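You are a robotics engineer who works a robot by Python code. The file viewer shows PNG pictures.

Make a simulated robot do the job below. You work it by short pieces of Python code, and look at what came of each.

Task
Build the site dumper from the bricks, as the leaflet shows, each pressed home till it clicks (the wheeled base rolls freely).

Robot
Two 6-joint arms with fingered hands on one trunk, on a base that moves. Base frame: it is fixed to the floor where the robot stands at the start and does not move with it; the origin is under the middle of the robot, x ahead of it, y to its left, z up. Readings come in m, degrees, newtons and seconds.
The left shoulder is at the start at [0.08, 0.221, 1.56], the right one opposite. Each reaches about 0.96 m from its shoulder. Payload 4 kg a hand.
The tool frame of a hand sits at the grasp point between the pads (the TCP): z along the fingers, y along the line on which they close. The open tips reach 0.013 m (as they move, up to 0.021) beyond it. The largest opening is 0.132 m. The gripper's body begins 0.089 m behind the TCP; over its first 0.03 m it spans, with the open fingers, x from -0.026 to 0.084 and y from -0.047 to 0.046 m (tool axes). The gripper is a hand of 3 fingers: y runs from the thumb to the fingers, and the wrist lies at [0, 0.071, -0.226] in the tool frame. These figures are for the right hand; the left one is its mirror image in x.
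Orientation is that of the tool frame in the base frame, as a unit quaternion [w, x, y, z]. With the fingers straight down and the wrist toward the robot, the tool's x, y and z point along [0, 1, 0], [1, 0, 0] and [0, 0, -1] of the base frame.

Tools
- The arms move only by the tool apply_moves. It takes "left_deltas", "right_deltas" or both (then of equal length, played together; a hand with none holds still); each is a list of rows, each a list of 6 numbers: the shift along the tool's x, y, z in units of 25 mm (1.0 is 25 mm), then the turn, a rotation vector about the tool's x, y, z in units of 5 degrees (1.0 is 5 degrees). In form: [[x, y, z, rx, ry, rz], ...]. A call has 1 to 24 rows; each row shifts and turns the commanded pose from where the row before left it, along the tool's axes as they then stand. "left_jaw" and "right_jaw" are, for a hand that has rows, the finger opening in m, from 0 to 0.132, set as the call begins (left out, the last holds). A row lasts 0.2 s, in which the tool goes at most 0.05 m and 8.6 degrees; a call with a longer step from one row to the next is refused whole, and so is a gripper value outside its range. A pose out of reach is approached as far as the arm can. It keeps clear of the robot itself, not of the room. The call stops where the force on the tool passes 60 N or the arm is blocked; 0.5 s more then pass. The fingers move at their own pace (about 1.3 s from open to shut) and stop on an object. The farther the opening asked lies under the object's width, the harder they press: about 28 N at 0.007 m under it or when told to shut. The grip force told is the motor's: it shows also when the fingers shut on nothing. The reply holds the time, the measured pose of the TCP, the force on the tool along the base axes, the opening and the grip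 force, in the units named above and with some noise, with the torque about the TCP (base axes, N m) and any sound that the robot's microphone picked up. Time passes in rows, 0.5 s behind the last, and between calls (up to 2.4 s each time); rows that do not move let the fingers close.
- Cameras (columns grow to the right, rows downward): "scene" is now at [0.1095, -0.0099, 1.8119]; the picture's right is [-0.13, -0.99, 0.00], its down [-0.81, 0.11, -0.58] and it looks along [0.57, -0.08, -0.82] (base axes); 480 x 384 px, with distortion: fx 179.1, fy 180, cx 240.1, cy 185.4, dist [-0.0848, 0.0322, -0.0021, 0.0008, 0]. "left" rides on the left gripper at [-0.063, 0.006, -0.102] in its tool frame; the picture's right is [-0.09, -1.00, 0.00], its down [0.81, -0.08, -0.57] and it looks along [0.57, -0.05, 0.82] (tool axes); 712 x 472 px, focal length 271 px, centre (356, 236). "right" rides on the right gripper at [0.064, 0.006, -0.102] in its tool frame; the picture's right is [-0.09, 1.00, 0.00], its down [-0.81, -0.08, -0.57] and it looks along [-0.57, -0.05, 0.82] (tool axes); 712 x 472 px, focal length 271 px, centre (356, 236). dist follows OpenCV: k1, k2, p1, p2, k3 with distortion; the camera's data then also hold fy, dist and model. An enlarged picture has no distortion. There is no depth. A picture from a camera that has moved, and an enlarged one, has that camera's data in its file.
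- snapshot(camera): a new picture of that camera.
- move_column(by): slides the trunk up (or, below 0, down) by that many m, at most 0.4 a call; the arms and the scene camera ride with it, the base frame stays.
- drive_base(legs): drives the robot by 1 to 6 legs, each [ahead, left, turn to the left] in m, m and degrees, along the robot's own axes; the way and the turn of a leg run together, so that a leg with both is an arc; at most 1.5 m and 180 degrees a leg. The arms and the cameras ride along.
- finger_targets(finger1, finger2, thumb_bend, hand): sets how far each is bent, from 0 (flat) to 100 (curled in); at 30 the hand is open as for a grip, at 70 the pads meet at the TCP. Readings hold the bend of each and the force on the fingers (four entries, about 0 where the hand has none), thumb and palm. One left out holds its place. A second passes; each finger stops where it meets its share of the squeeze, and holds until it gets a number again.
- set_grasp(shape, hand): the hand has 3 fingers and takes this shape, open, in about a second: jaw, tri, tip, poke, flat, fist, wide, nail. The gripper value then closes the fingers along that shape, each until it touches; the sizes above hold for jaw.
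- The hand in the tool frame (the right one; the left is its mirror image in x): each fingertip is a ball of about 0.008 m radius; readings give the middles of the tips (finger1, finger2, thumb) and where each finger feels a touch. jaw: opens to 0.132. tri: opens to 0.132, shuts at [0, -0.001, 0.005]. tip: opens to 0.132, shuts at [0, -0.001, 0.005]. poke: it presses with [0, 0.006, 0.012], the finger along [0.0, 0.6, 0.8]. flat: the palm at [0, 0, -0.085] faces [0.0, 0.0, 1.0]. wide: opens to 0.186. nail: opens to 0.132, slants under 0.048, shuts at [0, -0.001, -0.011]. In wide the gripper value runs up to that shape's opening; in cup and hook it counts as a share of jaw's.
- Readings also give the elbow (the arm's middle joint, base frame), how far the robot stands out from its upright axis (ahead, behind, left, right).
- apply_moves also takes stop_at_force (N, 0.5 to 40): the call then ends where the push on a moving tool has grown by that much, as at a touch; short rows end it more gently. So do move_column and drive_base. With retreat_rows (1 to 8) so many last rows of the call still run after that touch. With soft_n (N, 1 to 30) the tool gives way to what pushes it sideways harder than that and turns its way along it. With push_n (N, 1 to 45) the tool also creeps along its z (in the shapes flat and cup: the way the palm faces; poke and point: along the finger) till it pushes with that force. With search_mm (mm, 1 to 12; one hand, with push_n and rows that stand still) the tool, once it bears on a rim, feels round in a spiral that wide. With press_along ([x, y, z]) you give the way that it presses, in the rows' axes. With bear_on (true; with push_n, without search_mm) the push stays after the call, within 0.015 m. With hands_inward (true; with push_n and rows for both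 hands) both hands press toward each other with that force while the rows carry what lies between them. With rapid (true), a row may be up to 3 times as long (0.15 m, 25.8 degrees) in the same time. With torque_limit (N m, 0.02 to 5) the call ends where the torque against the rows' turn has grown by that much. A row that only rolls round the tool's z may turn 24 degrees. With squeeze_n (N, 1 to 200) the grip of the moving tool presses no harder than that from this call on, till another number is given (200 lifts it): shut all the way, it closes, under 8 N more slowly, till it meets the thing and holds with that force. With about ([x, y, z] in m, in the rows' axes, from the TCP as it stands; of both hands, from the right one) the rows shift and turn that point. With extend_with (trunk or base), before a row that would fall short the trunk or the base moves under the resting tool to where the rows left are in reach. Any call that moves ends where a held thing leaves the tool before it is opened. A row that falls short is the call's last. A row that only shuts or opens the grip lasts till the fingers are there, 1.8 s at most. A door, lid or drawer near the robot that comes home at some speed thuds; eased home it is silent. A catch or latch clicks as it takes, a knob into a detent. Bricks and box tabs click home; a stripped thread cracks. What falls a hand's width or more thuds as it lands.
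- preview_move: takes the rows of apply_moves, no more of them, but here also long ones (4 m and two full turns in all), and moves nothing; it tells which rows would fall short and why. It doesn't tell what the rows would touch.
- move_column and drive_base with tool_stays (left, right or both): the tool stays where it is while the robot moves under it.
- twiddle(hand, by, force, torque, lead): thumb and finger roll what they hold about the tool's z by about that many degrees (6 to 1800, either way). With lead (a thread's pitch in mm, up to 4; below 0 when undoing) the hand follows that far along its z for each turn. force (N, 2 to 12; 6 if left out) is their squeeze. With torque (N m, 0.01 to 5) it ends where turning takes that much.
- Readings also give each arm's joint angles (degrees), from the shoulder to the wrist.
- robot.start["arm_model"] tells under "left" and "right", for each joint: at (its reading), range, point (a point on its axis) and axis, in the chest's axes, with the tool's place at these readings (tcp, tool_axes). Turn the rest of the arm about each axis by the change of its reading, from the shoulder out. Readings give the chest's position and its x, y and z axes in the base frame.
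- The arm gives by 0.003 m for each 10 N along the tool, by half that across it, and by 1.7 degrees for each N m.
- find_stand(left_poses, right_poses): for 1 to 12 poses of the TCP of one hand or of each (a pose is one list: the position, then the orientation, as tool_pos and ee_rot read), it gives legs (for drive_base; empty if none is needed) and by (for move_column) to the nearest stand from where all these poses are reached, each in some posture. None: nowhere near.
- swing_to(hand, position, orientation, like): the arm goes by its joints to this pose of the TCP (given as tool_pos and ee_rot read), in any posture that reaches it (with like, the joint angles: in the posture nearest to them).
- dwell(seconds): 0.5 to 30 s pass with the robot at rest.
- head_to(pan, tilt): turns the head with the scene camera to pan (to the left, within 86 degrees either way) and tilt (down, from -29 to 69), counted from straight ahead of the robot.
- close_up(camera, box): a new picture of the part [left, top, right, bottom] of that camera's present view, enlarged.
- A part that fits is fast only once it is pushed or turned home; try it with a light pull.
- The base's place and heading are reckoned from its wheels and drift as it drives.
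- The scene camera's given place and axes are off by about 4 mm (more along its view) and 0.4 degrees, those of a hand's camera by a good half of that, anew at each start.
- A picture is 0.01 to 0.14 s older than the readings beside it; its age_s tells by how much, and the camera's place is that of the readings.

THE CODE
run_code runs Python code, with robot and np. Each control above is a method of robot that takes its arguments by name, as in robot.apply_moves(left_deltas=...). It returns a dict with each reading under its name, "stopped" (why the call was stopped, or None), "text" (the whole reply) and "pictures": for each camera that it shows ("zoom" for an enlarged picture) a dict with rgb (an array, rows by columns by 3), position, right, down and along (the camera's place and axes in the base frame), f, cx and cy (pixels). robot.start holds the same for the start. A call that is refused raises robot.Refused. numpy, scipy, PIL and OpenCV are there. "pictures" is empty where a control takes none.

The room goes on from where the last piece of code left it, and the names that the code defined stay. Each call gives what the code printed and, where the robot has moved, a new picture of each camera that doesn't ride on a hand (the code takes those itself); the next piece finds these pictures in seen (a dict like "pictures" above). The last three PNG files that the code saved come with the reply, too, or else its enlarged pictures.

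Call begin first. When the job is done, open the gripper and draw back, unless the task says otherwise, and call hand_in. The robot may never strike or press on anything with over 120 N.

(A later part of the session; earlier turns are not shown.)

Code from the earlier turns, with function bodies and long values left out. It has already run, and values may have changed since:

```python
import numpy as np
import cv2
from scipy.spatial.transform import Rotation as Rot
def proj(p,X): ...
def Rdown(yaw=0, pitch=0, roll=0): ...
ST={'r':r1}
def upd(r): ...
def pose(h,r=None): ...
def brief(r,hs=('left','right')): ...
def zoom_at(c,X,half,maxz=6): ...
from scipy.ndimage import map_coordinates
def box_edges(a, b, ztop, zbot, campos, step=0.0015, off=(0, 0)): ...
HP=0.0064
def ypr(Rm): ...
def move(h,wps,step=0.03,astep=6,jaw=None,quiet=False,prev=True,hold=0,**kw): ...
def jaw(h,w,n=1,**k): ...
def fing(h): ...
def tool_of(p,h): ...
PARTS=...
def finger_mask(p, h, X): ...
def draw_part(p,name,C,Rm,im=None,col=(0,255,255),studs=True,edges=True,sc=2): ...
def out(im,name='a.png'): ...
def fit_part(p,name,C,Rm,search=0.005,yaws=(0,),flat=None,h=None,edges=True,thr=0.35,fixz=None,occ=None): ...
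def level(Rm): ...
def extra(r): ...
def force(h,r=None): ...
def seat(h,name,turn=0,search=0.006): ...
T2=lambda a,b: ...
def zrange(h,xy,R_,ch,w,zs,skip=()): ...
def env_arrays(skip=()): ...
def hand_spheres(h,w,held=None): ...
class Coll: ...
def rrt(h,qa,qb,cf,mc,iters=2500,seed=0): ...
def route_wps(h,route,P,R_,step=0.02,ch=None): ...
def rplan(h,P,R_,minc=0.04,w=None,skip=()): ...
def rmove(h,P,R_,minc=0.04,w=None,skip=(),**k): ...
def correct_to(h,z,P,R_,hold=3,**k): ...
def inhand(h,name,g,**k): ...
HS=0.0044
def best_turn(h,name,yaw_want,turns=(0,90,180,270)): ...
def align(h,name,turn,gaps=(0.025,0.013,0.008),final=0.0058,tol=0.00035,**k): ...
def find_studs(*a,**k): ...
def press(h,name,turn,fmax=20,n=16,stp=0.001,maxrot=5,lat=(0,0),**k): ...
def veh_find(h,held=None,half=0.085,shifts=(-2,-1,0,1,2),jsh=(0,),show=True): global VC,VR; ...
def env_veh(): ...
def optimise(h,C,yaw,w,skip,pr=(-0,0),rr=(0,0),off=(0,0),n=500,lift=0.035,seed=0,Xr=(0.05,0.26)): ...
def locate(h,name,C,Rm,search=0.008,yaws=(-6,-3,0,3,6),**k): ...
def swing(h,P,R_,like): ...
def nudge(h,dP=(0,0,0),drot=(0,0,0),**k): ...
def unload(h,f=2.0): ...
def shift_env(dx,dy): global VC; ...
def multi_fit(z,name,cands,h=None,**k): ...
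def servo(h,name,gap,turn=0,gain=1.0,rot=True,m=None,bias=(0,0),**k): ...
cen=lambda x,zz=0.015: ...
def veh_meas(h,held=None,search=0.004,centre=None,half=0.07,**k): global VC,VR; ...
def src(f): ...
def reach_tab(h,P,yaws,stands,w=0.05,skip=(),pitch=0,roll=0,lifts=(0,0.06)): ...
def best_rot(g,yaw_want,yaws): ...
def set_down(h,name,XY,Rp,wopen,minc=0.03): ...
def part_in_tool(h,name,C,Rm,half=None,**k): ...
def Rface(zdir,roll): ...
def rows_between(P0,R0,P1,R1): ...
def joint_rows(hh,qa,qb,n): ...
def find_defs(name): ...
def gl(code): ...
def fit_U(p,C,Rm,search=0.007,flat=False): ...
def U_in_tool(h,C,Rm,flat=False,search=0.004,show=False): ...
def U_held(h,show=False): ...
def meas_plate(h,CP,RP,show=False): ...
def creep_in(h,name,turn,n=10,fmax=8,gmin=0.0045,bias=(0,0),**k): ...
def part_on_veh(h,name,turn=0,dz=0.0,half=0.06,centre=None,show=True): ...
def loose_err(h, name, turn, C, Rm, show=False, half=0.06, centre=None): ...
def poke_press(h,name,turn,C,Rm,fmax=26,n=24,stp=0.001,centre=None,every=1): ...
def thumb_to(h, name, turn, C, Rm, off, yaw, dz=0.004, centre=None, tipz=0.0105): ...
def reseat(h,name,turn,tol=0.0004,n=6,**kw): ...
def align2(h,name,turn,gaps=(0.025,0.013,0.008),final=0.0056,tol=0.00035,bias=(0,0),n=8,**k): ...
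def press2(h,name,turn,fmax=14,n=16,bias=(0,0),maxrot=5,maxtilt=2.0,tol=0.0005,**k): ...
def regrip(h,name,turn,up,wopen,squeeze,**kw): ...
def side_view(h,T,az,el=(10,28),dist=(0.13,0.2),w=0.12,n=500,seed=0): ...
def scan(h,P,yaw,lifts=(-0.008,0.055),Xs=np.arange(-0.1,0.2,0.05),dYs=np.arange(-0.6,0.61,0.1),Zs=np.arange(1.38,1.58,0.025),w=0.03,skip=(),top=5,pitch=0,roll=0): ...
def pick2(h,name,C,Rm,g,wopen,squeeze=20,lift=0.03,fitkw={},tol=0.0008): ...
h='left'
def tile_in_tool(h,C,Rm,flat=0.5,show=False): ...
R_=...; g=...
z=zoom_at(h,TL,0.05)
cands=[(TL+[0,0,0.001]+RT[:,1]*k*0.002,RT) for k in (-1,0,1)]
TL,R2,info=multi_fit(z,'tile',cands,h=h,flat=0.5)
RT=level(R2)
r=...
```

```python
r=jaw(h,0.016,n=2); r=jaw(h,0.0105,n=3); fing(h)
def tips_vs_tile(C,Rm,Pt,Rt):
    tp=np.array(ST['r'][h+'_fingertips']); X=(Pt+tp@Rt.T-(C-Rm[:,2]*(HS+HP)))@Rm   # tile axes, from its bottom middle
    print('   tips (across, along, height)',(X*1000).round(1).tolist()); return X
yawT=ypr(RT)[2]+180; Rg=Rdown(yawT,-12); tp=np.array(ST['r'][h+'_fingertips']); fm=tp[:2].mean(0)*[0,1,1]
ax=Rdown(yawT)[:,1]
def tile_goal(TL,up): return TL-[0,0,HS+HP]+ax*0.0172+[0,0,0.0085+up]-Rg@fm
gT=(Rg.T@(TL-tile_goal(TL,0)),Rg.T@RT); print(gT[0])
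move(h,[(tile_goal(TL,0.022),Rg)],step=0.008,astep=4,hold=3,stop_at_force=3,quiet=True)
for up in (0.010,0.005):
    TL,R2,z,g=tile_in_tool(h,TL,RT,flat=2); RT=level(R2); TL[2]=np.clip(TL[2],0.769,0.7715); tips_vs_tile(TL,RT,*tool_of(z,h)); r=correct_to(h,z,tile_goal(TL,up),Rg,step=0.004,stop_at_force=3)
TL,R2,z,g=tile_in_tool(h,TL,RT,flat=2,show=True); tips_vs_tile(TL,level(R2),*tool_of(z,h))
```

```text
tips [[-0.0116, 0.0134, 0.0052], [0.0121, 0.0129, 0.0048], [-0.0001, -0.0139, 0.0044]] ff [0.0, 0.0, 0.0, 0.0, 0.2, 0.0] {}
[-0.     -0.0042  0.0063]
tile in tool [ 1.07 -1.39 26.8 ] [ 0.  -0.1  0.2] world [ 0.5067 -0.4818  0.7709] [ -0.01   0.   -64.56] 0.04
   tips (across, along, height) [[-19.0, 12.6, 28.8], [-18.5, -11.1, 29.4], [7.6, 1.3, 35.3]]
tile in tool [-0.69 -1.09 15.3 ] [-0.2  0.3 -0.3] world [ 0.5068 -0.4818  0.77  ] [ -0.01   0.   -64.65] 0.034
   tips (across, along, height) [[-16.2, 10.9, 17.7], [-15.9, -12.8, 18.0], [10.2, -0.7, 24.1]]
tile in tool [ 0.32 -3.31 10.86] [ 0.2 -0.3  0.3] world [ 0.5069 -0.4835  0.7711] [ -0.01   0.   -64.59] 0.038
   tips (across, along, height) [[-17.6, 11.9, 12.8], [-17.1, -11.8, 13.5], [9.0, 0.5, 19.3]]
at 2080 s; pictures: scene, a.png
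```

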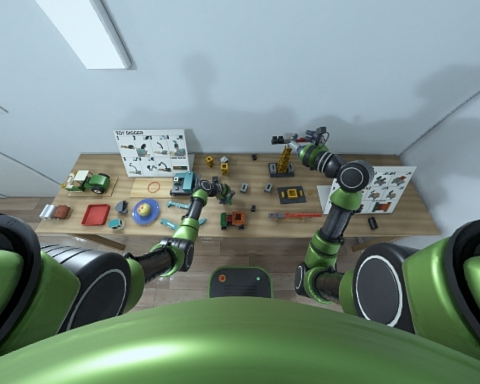

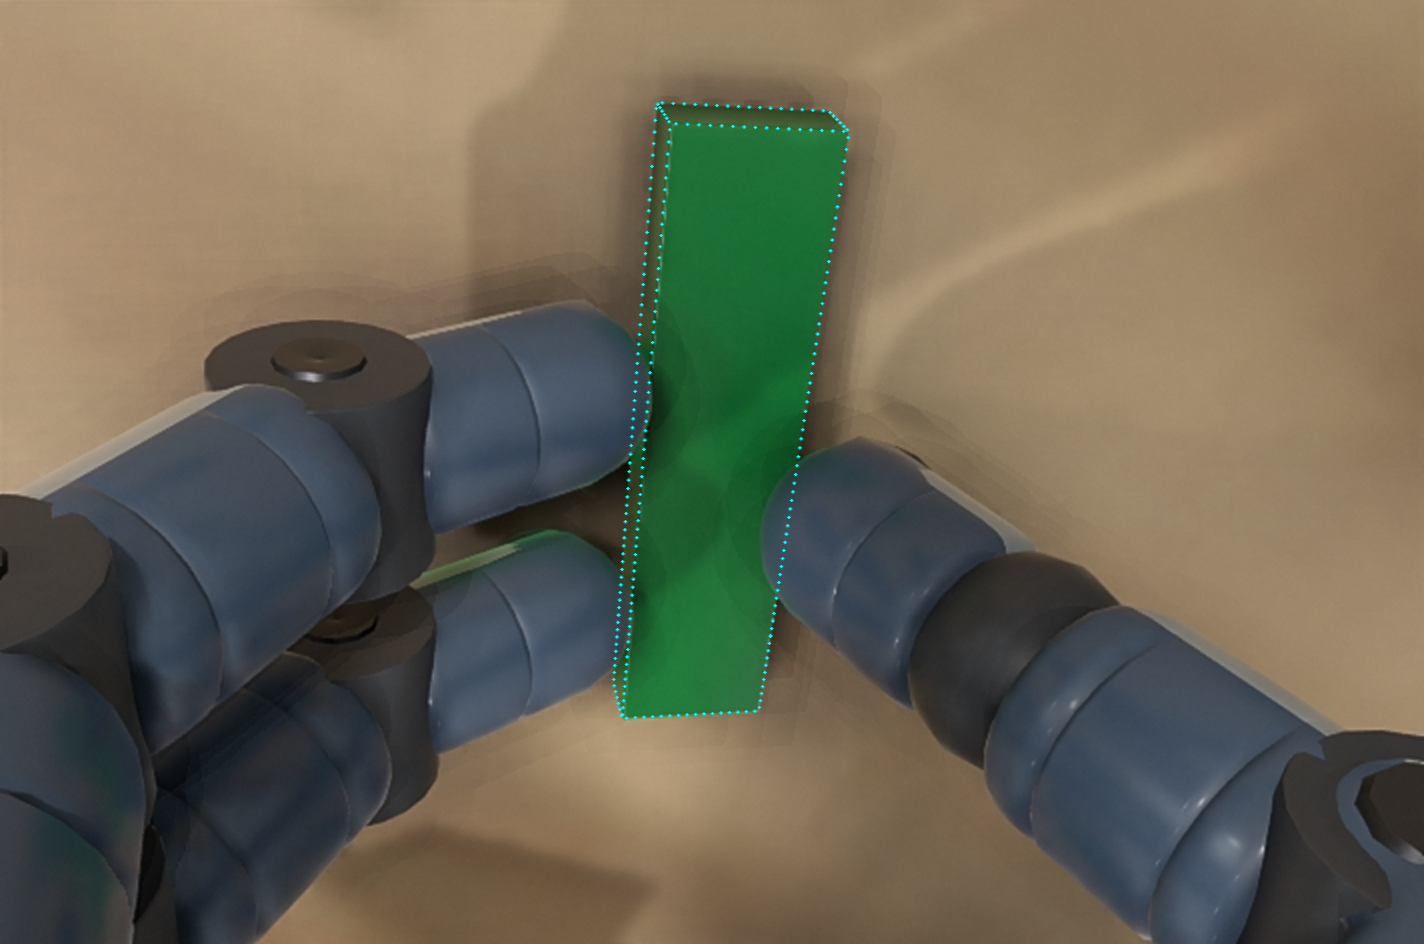

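```python
for i in range(8):
    r=nudge(h,(0,0,-0.001),hold=2); F=force(h); print(i,F.round(1),r['left_finger forces'])
    if F[2]>2.0: break
fing(h); TL,R2,z,g=tile_in_tool(h,TL,RT,flat=2,show=True); X=tips_vs_tile(TL,level(R2),*tool_of(z,h))
```

```text
0 [-0.2 -0.2 -0.4] [0.0, 0.0, 0.1, 0.0, 0.1, 0.0]
1 [-0.  -0.3  1. ] [0.1, 0.0, 0.1, 0.0, 0.0, 0.1]
2 [-0.9 -0.2 -0.1] [0.0, 0.1, 0.0, 0.1, 0.1, 0.1]
3 [-0.7 -0.4  0.5] [0.0, 0.0, 0.0, 0.0, 0.1, 0.0]
4 [0.1 0.1 0. ] [0.1, 0.0, 0.1, 0.0, 0.0, 0.0]
5 [-1.3  0.9  4.2] [2.0, 2.0, 0.0, 0.0, 0.2, 0.0]
   tips [[-0.0116, 0.0134, 0.0052], [0.0121, 0.0129, 0.0048], [-0.0001, -0.0139, 0.0044]] ff [2.0, 2.0, 0.0, 0.0, 0.2, 0.0] {'left_touch': [[-0.0148, 0.0105, 0.0141], [0.0092, 0.0119, 0.0142], None]}
tile in tool [-0.7  -4.27  5.9 ] [ 0.2 -0.2  0.4] world [ 0.5075 -0.4824  0.7698] [ -0.02   0.   -64.72] 0.04
   tips (across, along, height) [[-17.5, 10.8, 7.8], [-17.0, -12.9, 8.5], [9.1, -0.5, 14.2]]
at 2084 s; pictures: scene, a.png
```

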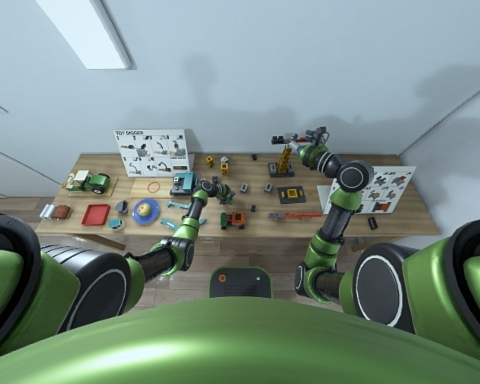

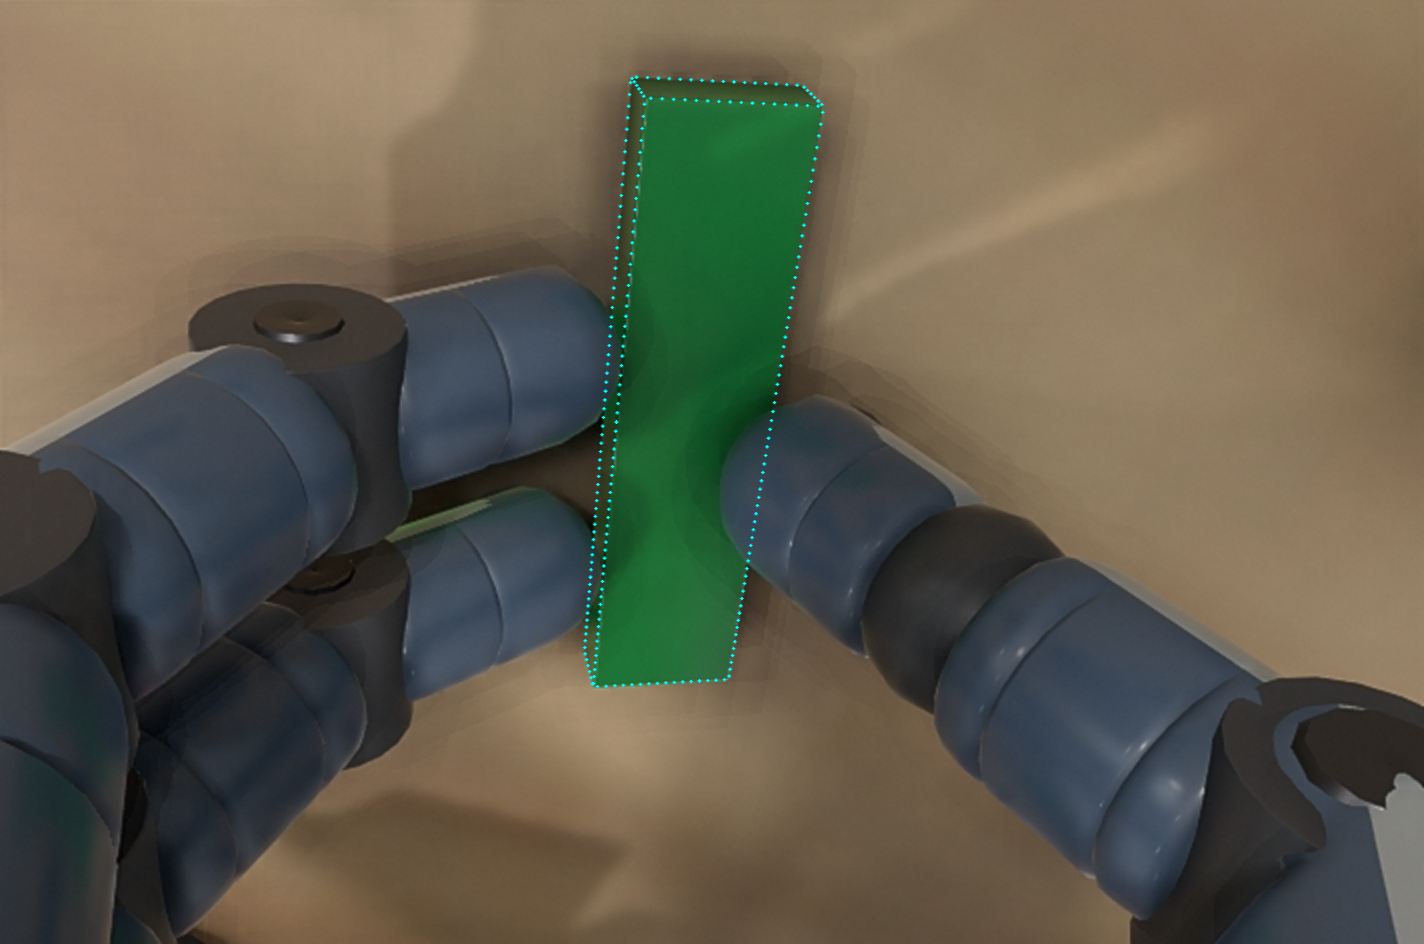

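```python
r=jaw(h,0.0,n=5,squeeze_n=8); brief(r,(h,)); fing(h); print(extra(r))
TL,R2,z,g=tile_in_tool(h,TL,RT,flat=None,show=True); X=tips_vs_tile(TL,R2,*tool_of(z,h))
```

```text
t=2085.8 stop=None
 left P=[ 0.503  -0.4775  0.7774] F=[-0.9 -0.4  5.1] M=[-0.08  0.01  0.01] w=0.0033 g=4.7 q=[-5.5, 11.5, 0.0, 59.9, 56.0, -54.0, 94.2]
   tips [[-0.0122, 0.0099, 0.005], [0.0124, 0.0101, 0.0047], [0.0002, -0.0091, 0.0042]] ff [2.0, 3.2, 0.0, 0.0, 6.6, 0.0] {'left_touch': [[-0.0119, 0.0044, 0.0101], [0.0115, 0.0052, 0.0101], [0.0002, -0.0077, 0.0134]]}

tile in tool [-0.29 -3.73  6.71] [-0.1  0.1  0.1] world [ 0.5075 -0.4823  0.7694] [ -0.38   0.2  -64.56] 0.024
   tips (across, along, height) [[-13.7, 11.9, 9.6], [-13.9, -12.7, 9.9], [4.7, -0.5, 14.4]]
at 2086 s; pictures: scene, a.png
```

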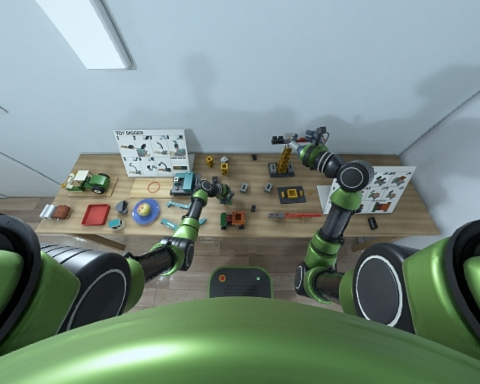

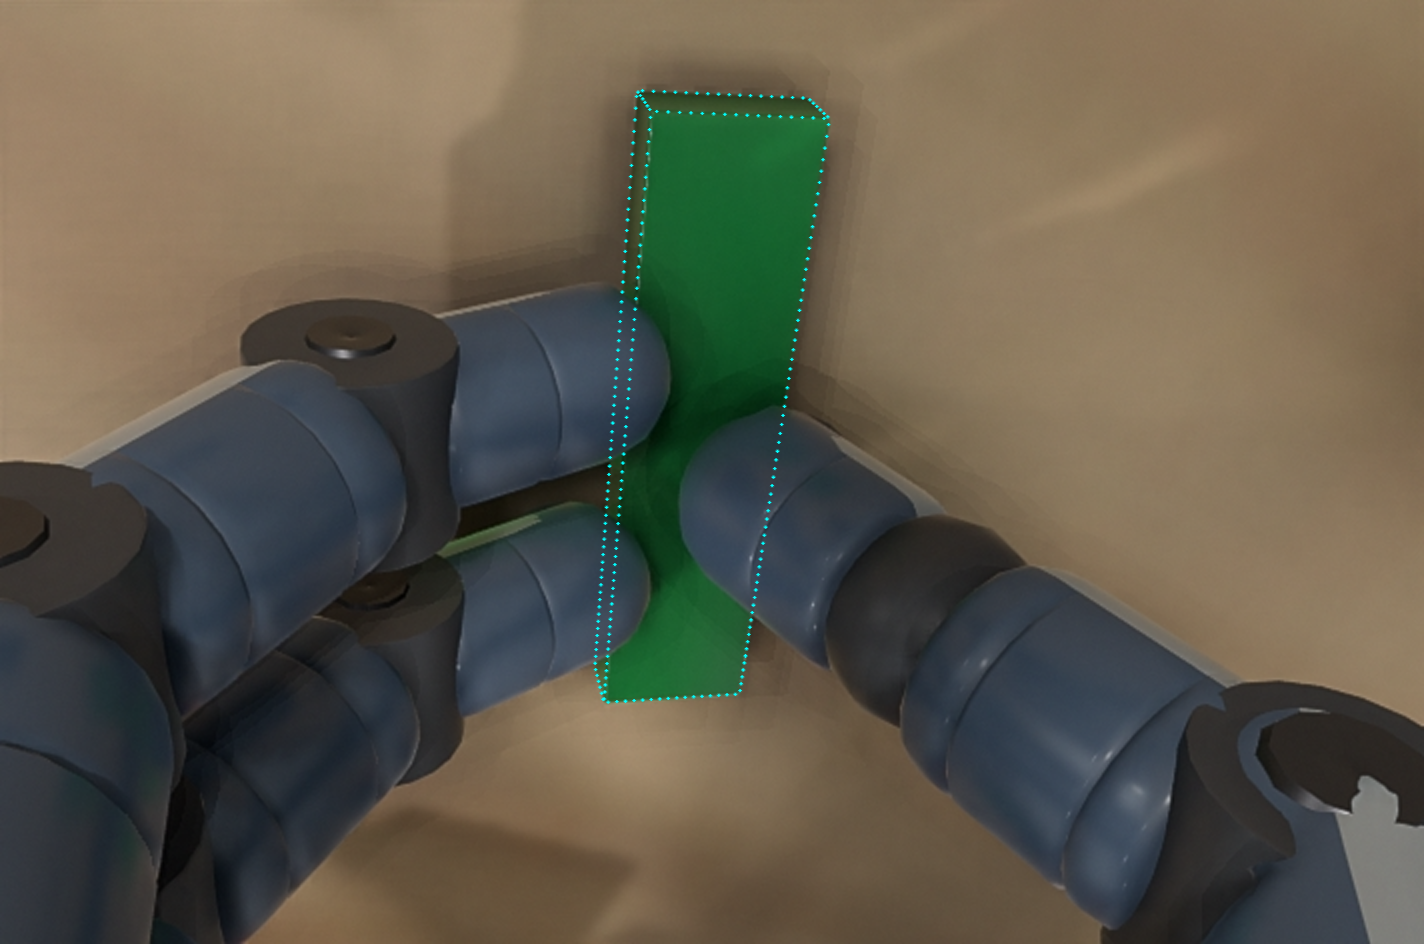

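```python
r=nudge(h,(0,0,0.004),step=0.002,hold=1); r=jaw(h,0.014,n=2); r=jaw(h,0.009,n=3); fing(h)
TL,R2,z,g=tile_in_tool(h,TL,RT,flat=2); RT=level(R2)
yawT=ypr(RT)[2]+180; Rg=Rdown(yawT,-17); tp=np.array(ST['r'][h+'_fingertips']); fm=tp[:2].mean(0)*[0,1,1]; ax=Rdown(yawT)[:,1]
def tile_goal(TL,up): return TL-[0,0,HS+HP]+ax*0.0165+[0,0,0.0083+up]-Rg@fm
gT=(Rg.T@(TL-tile_goal(TL,0)),Rg.T@RT)
r=correct_to(h,z,tile_goal(TL,0.006),Rg,step=0.004,stop_at_force=3)
TL,R2,z,g=tile_in_tool(h,TL,RT,flat=2); X=tips_vs_tile(TL,level(R2),*tool_of(z,h))
r=correct_to(h,z,tile_goal(TL,0.003),Rg,step=0.004,stop_at_force=3)
for i in range(9):
    r=nudge(h,(0,0,-0.0008),hold=2); F=force(h); print(i,F.round(1),r['left_finger forces'])
    if F[2]>3.0: break
fing(h); TL,R2,z,g=tile_in_tool(h,TL,RT,flat=2,show=True); X=tips_vs_tile(TL,level(R2),*tool_of(z,h))
```

```text
tips [[-0.0121, 0.0117, 0.0048], [0.012, 0.0124, 0.0052], [-0.0003, -0.0134, 0.0037]] ff [0.0, 0.0, 0.0, 0.0, 0.1, 0.0] {}
tile in tool [-0.21 -3.    9.03] [ 0.2 -0.2  0.5] world [ 0.5081 -0.4824  0.771 ] [ -0.01   0.   -64.78] 0.037
tile in tool [-1.87 -2.63 10.79] [-0.   0.4  0.2] world [ 0.5079 -0.4803  0.773 ] [ -0.01  -0.   -65.11] 0.115
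   tips (across, along, height) [[-15.5, 10.1, 12.4], [-15.9, -14.0, 11.7], [8.4, -1.3, 20.7]]
0 [ 0.4 -0.5 -0.2] [0.0, 0.0, 0.1, 0.1, 0.0, 0.0]
1 [-0.6 -0.7  0.8] [0.0, 0.0, 0.1, 0.1, 0.0, 0.0]
2 [-0.2  0.4  0.3] [0.0, 0.0, 0.0, 0.0, 0.0, 0.0]
3 [ 0.2  0.1 -0.2] [0.0, 0.0, 0.0, 0.0, 0.0, 0.0]
4 [ 0.5 -0.1 -0.4] [0.1, 0.0, 0.1, 0.0, 0.0, 0.1]
5 [-0.2  0.7  0.9] [0.0, 0.0, 0.0, 0.1, 0.0, 0.1]
6 [1.3 0.3 0.2] [0.5, 0.3, 0.1, 0.1, 0.0, 0.0]
7 [ 0.3 -0.   3.5] [1.3, 1.4, 0.0, 0.0, 0.0, 0.0]
   tips [[-0.0121, 0.0117, 0.0048], [0.0118, 0.0126, 0.0055], [-0.0006, -0.0135, 0.0038]] ff [1.3, 1.4, 0.0, 0.0, 0.0, 0.0] {'left_touch': [[-0.0129, 0.0096, 0.0132], [0.0099, 0.01, 0.0137], None]}
tile in tool [-0.97 -5.14  4.02] [ 0.3 -0.2  0.1] world [ 0.5079 -0.4799  0.7733] [  0.01  -0.01 -64.72] 0.069
   tips (across, along, height) [[-15.9, 11.1, 5.2], [-16.6, -12.8, 4.3], [7.9, -0.4, 13.4]]
at 2098 s; pictures: scene, a.png
```

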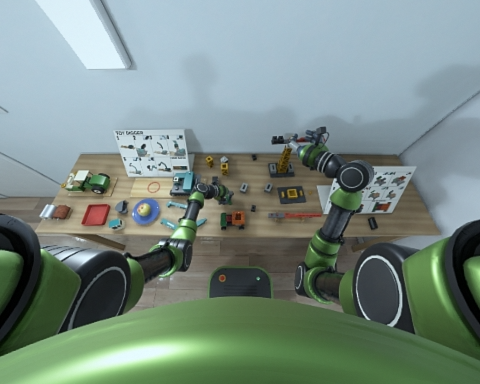

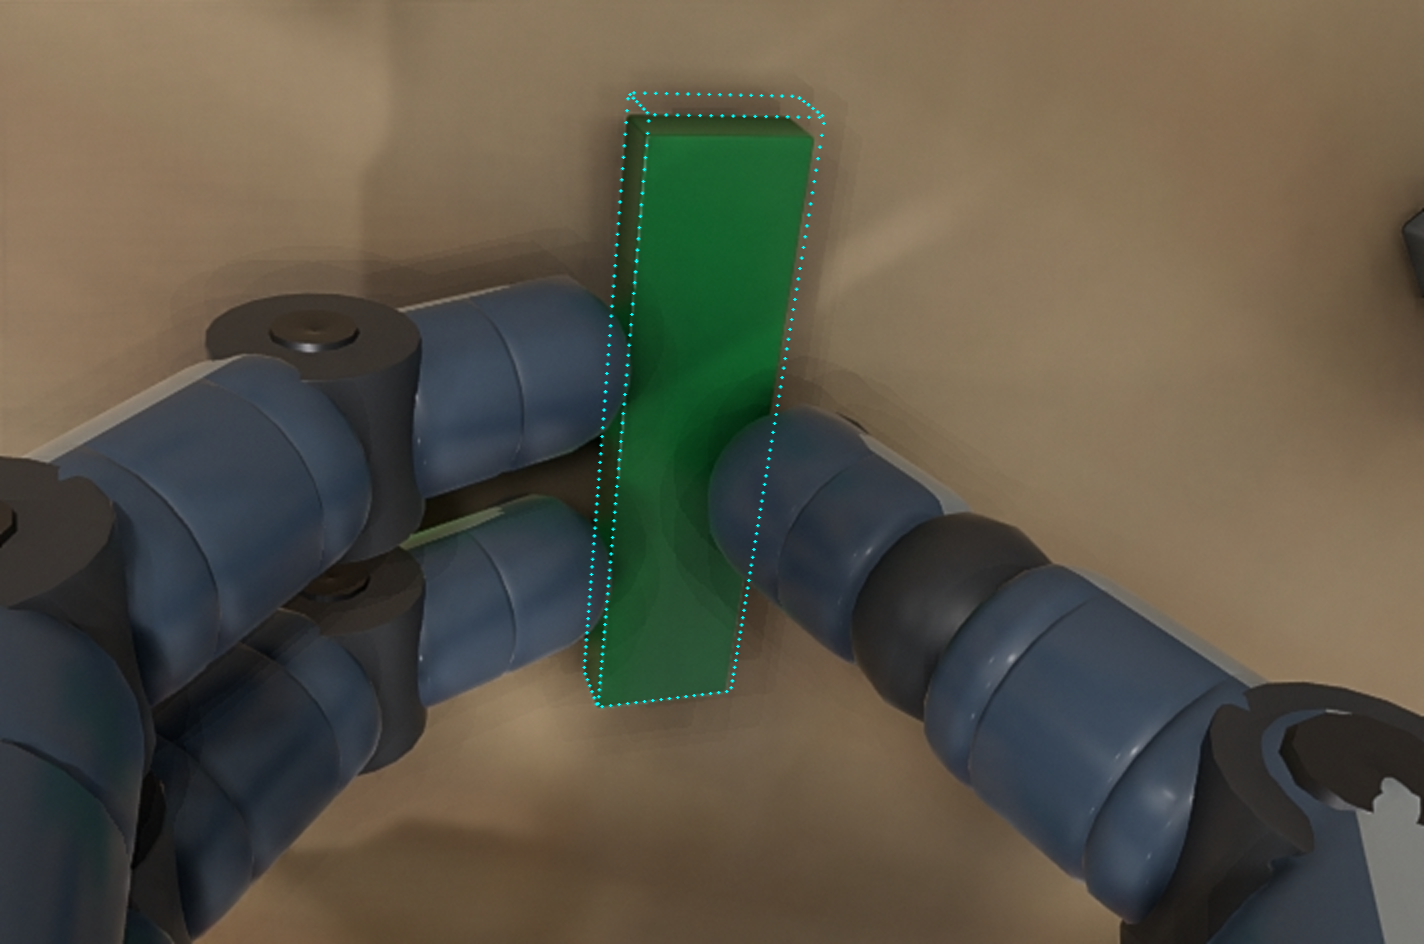

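```python
def edge_score(p,name,C,Rm,h=None):
    ni,nj,H=PARTS[name]; hx,hy=ni*0.008-0.0002,nj*0.008-0.0002
    X,Tn,tag=box_edges(hx,hy,-HS,-HS-H,Rm.T@(p['position']-C),step=0.0007); Xw=X@Rm.T+C
    ok=~finger_mask(p,h,Xw) if h else np.ones(len(X),bool); uv=proj(p,Xw); t=proj(p,Xw+Tn@Rm.T*0.0005)-uv; t/=np.linalg.norm(t,axis=1)[:,None]+1e-9; n=t[:,::-1]*[1,-1]
    im=np.log(cv2.GaussianBlur(p['rgb'].astype(float),(0,0),0.7)+8); s_=lambda q: np.stack([map_coordinates(im[...,c],[q[:,1],q[:,0]],order=1,mode='nearest') for c in range(3)],1)
    gmag=np.linalg.norm(s_(uv+n*1.3)-s_(uv-n*1.3),axis=1); w_=np.where(np.abs(Tn[:,1])>0.5,1,3)*ok
    return float((np.minimum(gmag,0.15)*w_).sum()/w_.sum())
def fit_tile(z,C,Rm,flat,h,ds=(0,-0.002,0.002,-0.004,0.004)):
    v=C-z['position']; v/=np.linalg.norm(v); o=[]
    for d_ in ds:
        C2,R2,info=fit_part(z,'tile',C+v*d_,Rm,flat=flat,h=h); info['sc']=round(edge_score(z,'tile',C2,R2,h),4); o.append((info['sc'],C2,R2,info))
    o.sort(key=lambda a:-a[0]); return o[0][1:]
def tile_in_tool(h,C,Rm,flat=0.5,show=False):
    z=zoom_at(h,C,0.045); C2,R2,info=fit_tile(z,C,Rm,flat,h); Pt,Rt=tool_of(z,h); g=(Rt.T@(C2-Pt),Rt.T@R2)
    print('tile in tool',(g[0]*1000).round(2),np.degrees(Rot.from_matrix(g[1]@gT[1].T).as_rotvec()).round(1),'world',C2,ypr(R2),info['ee'],info['sc'])
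    if show: out(draw_part(z,'tile',C2,R2,studs=False))
    return C2,R2,z,g
TL,R2,z,g=tile_in_tool(h,TL,RT,flat=2); X=tips_vs_tile(TL,level(R2),*tool_of(z,h))
P,R_=pose(h); dr=R_@np.array([-1.3,0,0]); piv=P+R_@fm; dP=(Rot.from_rotvec(np.radians(dr)).as_matrix()-np.eye(3))@(P-piv)
nudge(h,dP+[0,0,-0.0003],dr,hold=2); print(force(h).round(1)); fing(h)
r=jaw(h,0.0,n=5,squeeze_n=8); brief(r,(h,)); fing(h); print(extra(r))
TL,R2,z,g=tile_in_tool(h,TL,RT,flat=None,show=True); X=tips_vs_tile(TL,R2,*tool_of(z,h))
```

```text
tile in tool [ 1.62 -5.06  7.22] [ 0.3 -0.2  0.1] world [ 0.5059 -0.4817  0.7702] [ -0.02   0.   -64.72] 0.051 0.1469
   tips (across, along, height) [[-16.8, 13.7, 8.2], [-17.4, -10.2, 7.4], [7.1, 2.3, 16.5]]
[-2.4 -1.2  5.5]
   tips [[-0.0121, 0.0117, 0.0048], [0.0118, 0.0126, 0.0055], [-0.0006, -0.0135, 0.0038]] ff [3.1, 2.0, 0.1, 0.0, 0.0, 0.0] {'left_touch': [[-0.0131, 0.0101, 0.0139], [0.0089, 0.0101, 0.0138], None]}
t=2100.3 stop=None
 left P=[ 0.5049 -0.4737  0.7749] F=[ 0.4 -0.7  2.1] M=[-0.   -0.04  0.03] w=0.0029 g=8.4 q=[-3.6, 11.1, 0.0, 58.8, 61.5, -54.8, 88.6]
   tips [[-0.0113, 0.0077, 0.0045], [0.0109, 0.0071, 0.0042], [0.0001, -0.0115, 0.004]] ff [3.5, 4.3, 0.1, 0.0, 9.7, 0.1] {'left_touch': [[-0.0115, 0.0025, 0.0095], [0.0125, 0.0035, 0.0079], [0.0035, -0.0114, 0.0144]]}

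tile in tool [ 1.83 -5.84  6.95] [1.4 0.5 0.4] world [ 0.5069 -0.4835  0.771 ] [ -0.5   -0.06 -65.2 ] 0.036 0.1472
   tips (across, along, height) [[-13.8, 13.0, 9.6], [-13.1, -9.2, 9.9], [4.6, 1.7, 15.2]]
at 2100 s; pictures: scene, a.png
```

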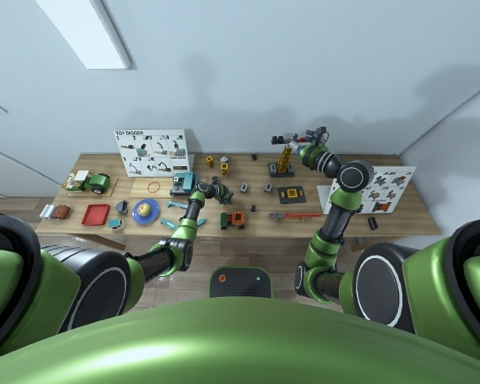

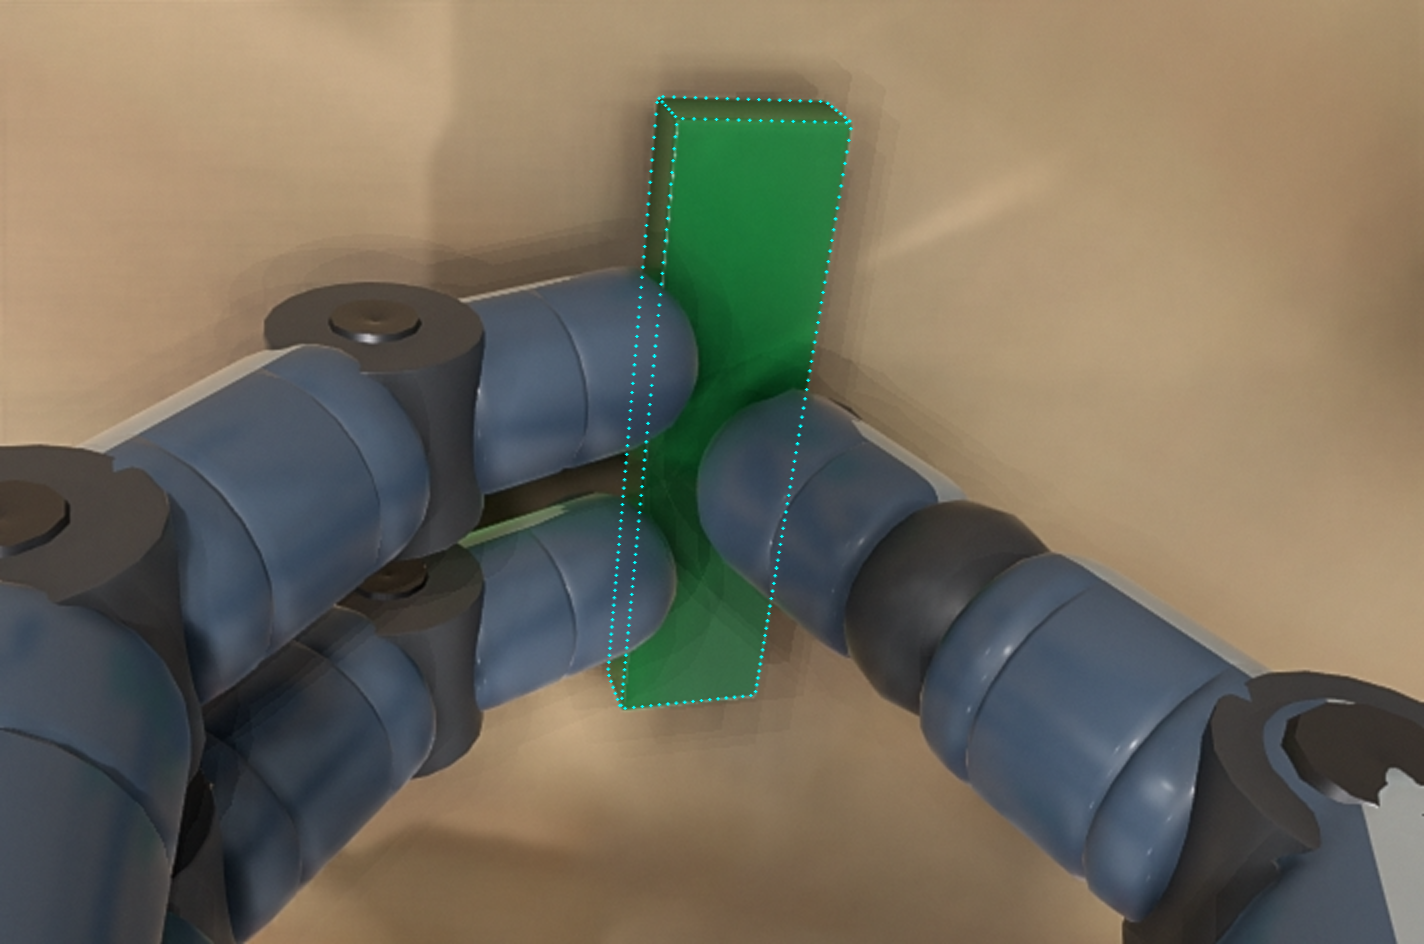

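```python
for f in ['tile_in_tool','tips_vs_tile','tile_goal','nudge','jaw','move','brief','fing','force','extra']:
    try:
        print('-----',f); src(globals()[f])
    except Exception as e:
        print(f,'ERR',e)
print(h, TL, ypr(RT), g, gT)
```

```text
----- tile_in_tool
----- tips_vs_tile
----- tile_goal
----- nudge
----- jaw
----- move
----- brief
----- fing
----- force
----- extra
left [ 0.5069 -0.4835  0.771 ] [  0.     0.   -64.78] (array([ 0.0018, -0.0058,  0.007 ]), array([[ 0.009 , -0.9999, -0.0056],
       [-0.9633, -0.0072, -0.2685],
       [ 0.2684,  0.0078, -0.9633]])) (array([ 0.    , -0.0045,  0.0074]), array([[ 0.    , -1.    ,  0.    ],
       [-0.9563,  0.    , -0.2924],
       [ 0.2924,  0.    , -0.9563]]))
at 2100 s; pictures: none, as the robot has not moved
```

```python
import inspect
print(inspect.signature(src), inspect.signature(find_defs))
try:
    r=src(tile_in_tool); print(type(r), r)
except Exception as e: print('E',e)
r=find_defs('tile_in_tool'); print(type(r)); print(r if isinstance(r,str) else (r[-1] if r else r))
```

```text
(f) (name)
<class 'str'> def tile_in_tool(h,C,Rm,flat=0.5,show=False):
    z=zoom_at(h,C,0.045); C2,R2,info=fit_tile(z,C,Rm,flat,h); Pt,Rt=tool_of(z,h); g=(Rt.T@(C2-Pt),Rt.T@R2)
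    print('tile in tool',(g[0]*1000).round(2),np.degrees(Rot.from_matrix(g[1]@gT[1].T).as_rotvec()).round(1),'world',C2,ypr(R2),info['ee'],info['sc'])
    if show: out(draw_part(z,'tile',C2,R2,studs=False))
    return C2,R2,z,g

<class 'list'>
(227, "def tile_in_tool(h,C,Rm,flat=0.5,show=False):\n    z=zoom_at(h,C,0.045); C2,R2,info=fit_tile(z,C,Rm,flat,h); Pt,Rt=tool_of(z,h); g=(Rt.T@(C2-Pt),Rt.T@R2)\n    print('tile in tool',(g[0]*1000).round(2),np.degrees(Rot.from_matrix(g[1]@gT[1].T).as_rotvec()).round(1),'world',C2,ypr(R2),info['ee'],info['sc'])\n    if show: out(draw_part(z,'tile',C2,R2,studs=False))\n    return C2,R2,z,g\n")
at 2100 s; pictures: none, as the robot has not moved
```

```python
C2,R2,z,g=tile_in_tool(h,TL,RT,show=True)
print(pose(h))
```

```text
tile in tool [ 1.75 -5.83  6.62] [1.4 0.1 0.4] world [ 0.5069 -0.4833  0.7713] [ -0.18   0.01 -65.09] 0.034 0.1455
(array([ 0.5049, -0.4737,  0.7749]), array([[-0.9049, -0.4113,  0.1094],
       [-0.4255,  0.8713, -0.2446],
       [ 0.0053, -0.2679, -0.9634]]))
at 2100 s; pictures: a.png
```

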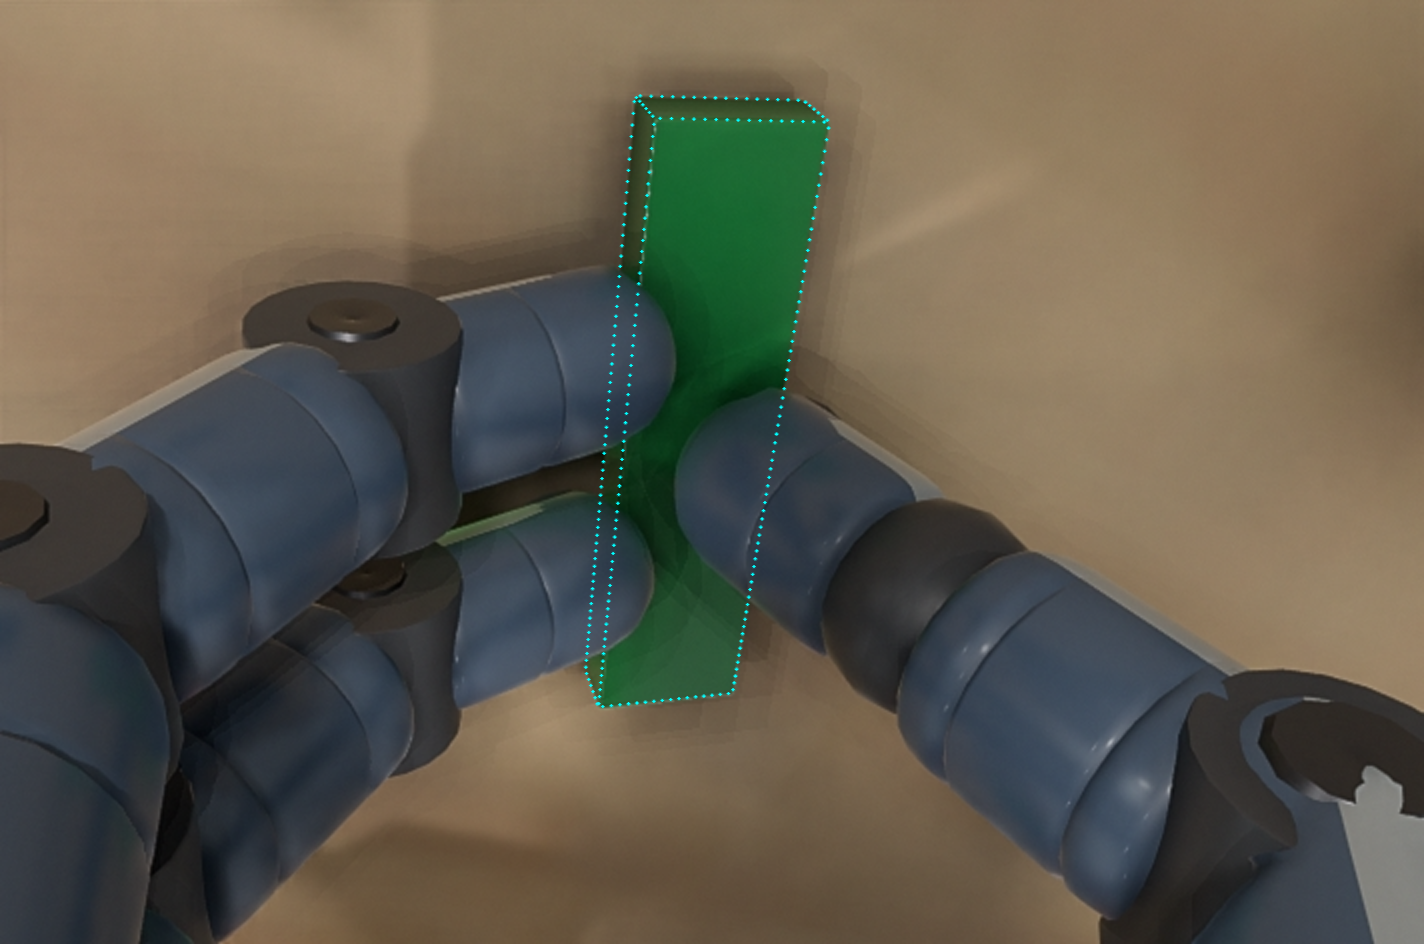

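```python
for k in range(4):
    Pt0,Rt0=pose(h)
    r=nudge(h,(0,0,0.0015),hold=2,quiet=True)
    Pt,Rt=pose(h)
    C2,R2,z,g2=tile_in_tool(h,Pt+Rt@g[0],Rt@g[1],flat=0.1,show=(k==3))
    print('   w',r[h+'_grip_width'],r[h+'_grasp_force'],force(h).round(1),extra(r))
    if abs(g2[0][2]-0.0068)>0.003: 
        out(draw_part(z,'tile',C2,R2,studs=False)); break
```

```text
tile in tool [ 1.74 -5.17  7.03] [4.4 0.3 0.4] world [ 0.5062 -0.4814  0.7713] [ -0.4   -2.95 -65.23] 0.034 0.1448
   w 0.0037 7.5 [-0.5  0.8  2.4] 
tile in tool [ 1.79 -4.3   7.57] [5.8 0.5 0.4] world [ 0.5057 -0.4813  0.7714] [ -0.59  -4.42 -65.35] 0.067 0.1467
   w 0.0033 8.7 [-1.5 -0.7  1.4] 
tile in tool [ 1.28 -4.    6.05] [ 3.6 -0.2  0.4] world [ 0.5093 -0.4806  0.7744] [  0.09  -2.19 -65.05] 0.081 0.126
   w 0.0029 8.0 [ 0.4 -0.   0.1] 
tile in tool [ 1.39 -4.05  6.47] [ 3.7 -0.8  0.2] world [ 0.5086 -0.4793  0.7761] [  0.65  -2.39 -64.8 ] 0.094 0.1369
   w 0.0029 7.9 [ 0.5  0.3 -0.4]
at 2104 s; pictures: scene, a.png
```

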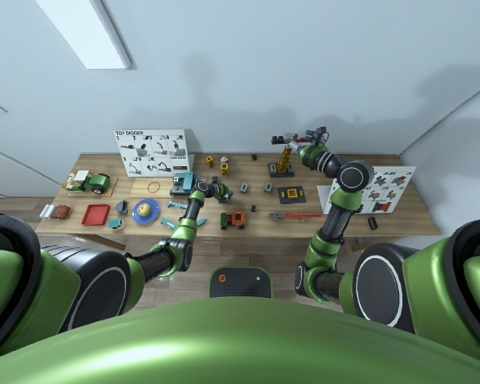

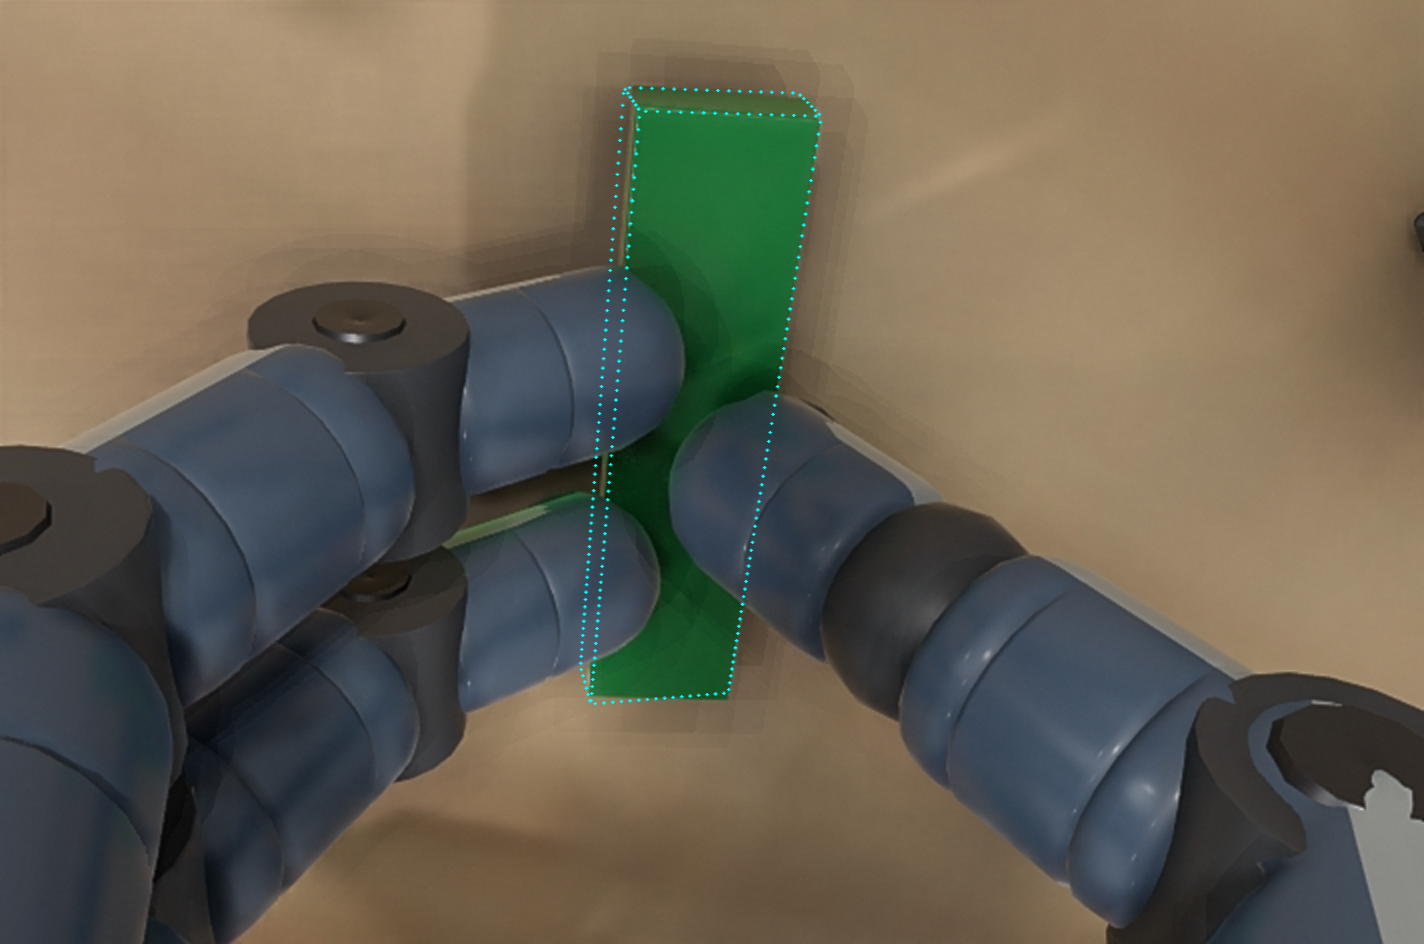

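```python
g=g2
for k in range(2):
    r=nudge(h,(0,0,0.003),hold=2,quiet=True)
    Pt,Rt=pose(h)
    C2,R2,z,g2=tile_in_tool(h,Pt+Rt@g[0],Rt@g[1],flat=0.02,show=(k==1))
    print('   w',r[h+'_grip_width'],r[h+'_grasp_force'],force(h).round(1),extra(r)); fing(h)
```

```text
tile in tool [ 1.72 -3.23  7.49] [12.4  0.3  0.2] world [ 0.5074 -0.4791  0.7779] [ -0.48 -11.01 -64.93] 0.031 0.1495
   w 0.0029 8.0 [0.4 0.2 0.5] 
   tips [[-0.0113, 0.0077, 0.0045], [0.0109, 0.0071, 0.0042], [0.0002, -0.009, 0.0036]] ff [3.2, 3.1, 0.0, 0.0, 5.9, 0.0] {'left_touch': [[-0.0107, 0.0041, 0.013], [0.0119, 0.0048, 0.0133], [0.0009, -0.0095, 0.0148]]}
tile in tool [ 1.7  -3.22  7.46] [12.5  0.3  0.2] world [ 0.5058 -0.4793  0.7814] [ -0.44 -11.14 -64.95] 0.032 0.1492
   w 0.0029 8.1 [ 0.7 -0.4  0.3] 
   tips [[-0.0113, 0.0077, 0.0045], [0.0109, 0.0071, 0.0042], [0.0002, -0.009, 0.0036]] ff [3.2, 3.1, 0.0, 0.0, 5.9, 0.0] {'left_touch': [[-0.0109, 0.0047, 0.0128], [0.0125, 0.005, 0.0134], [0.0007, -0.0108, 0.0142]]}
at 2105 s; pictures: scene, a.png
```

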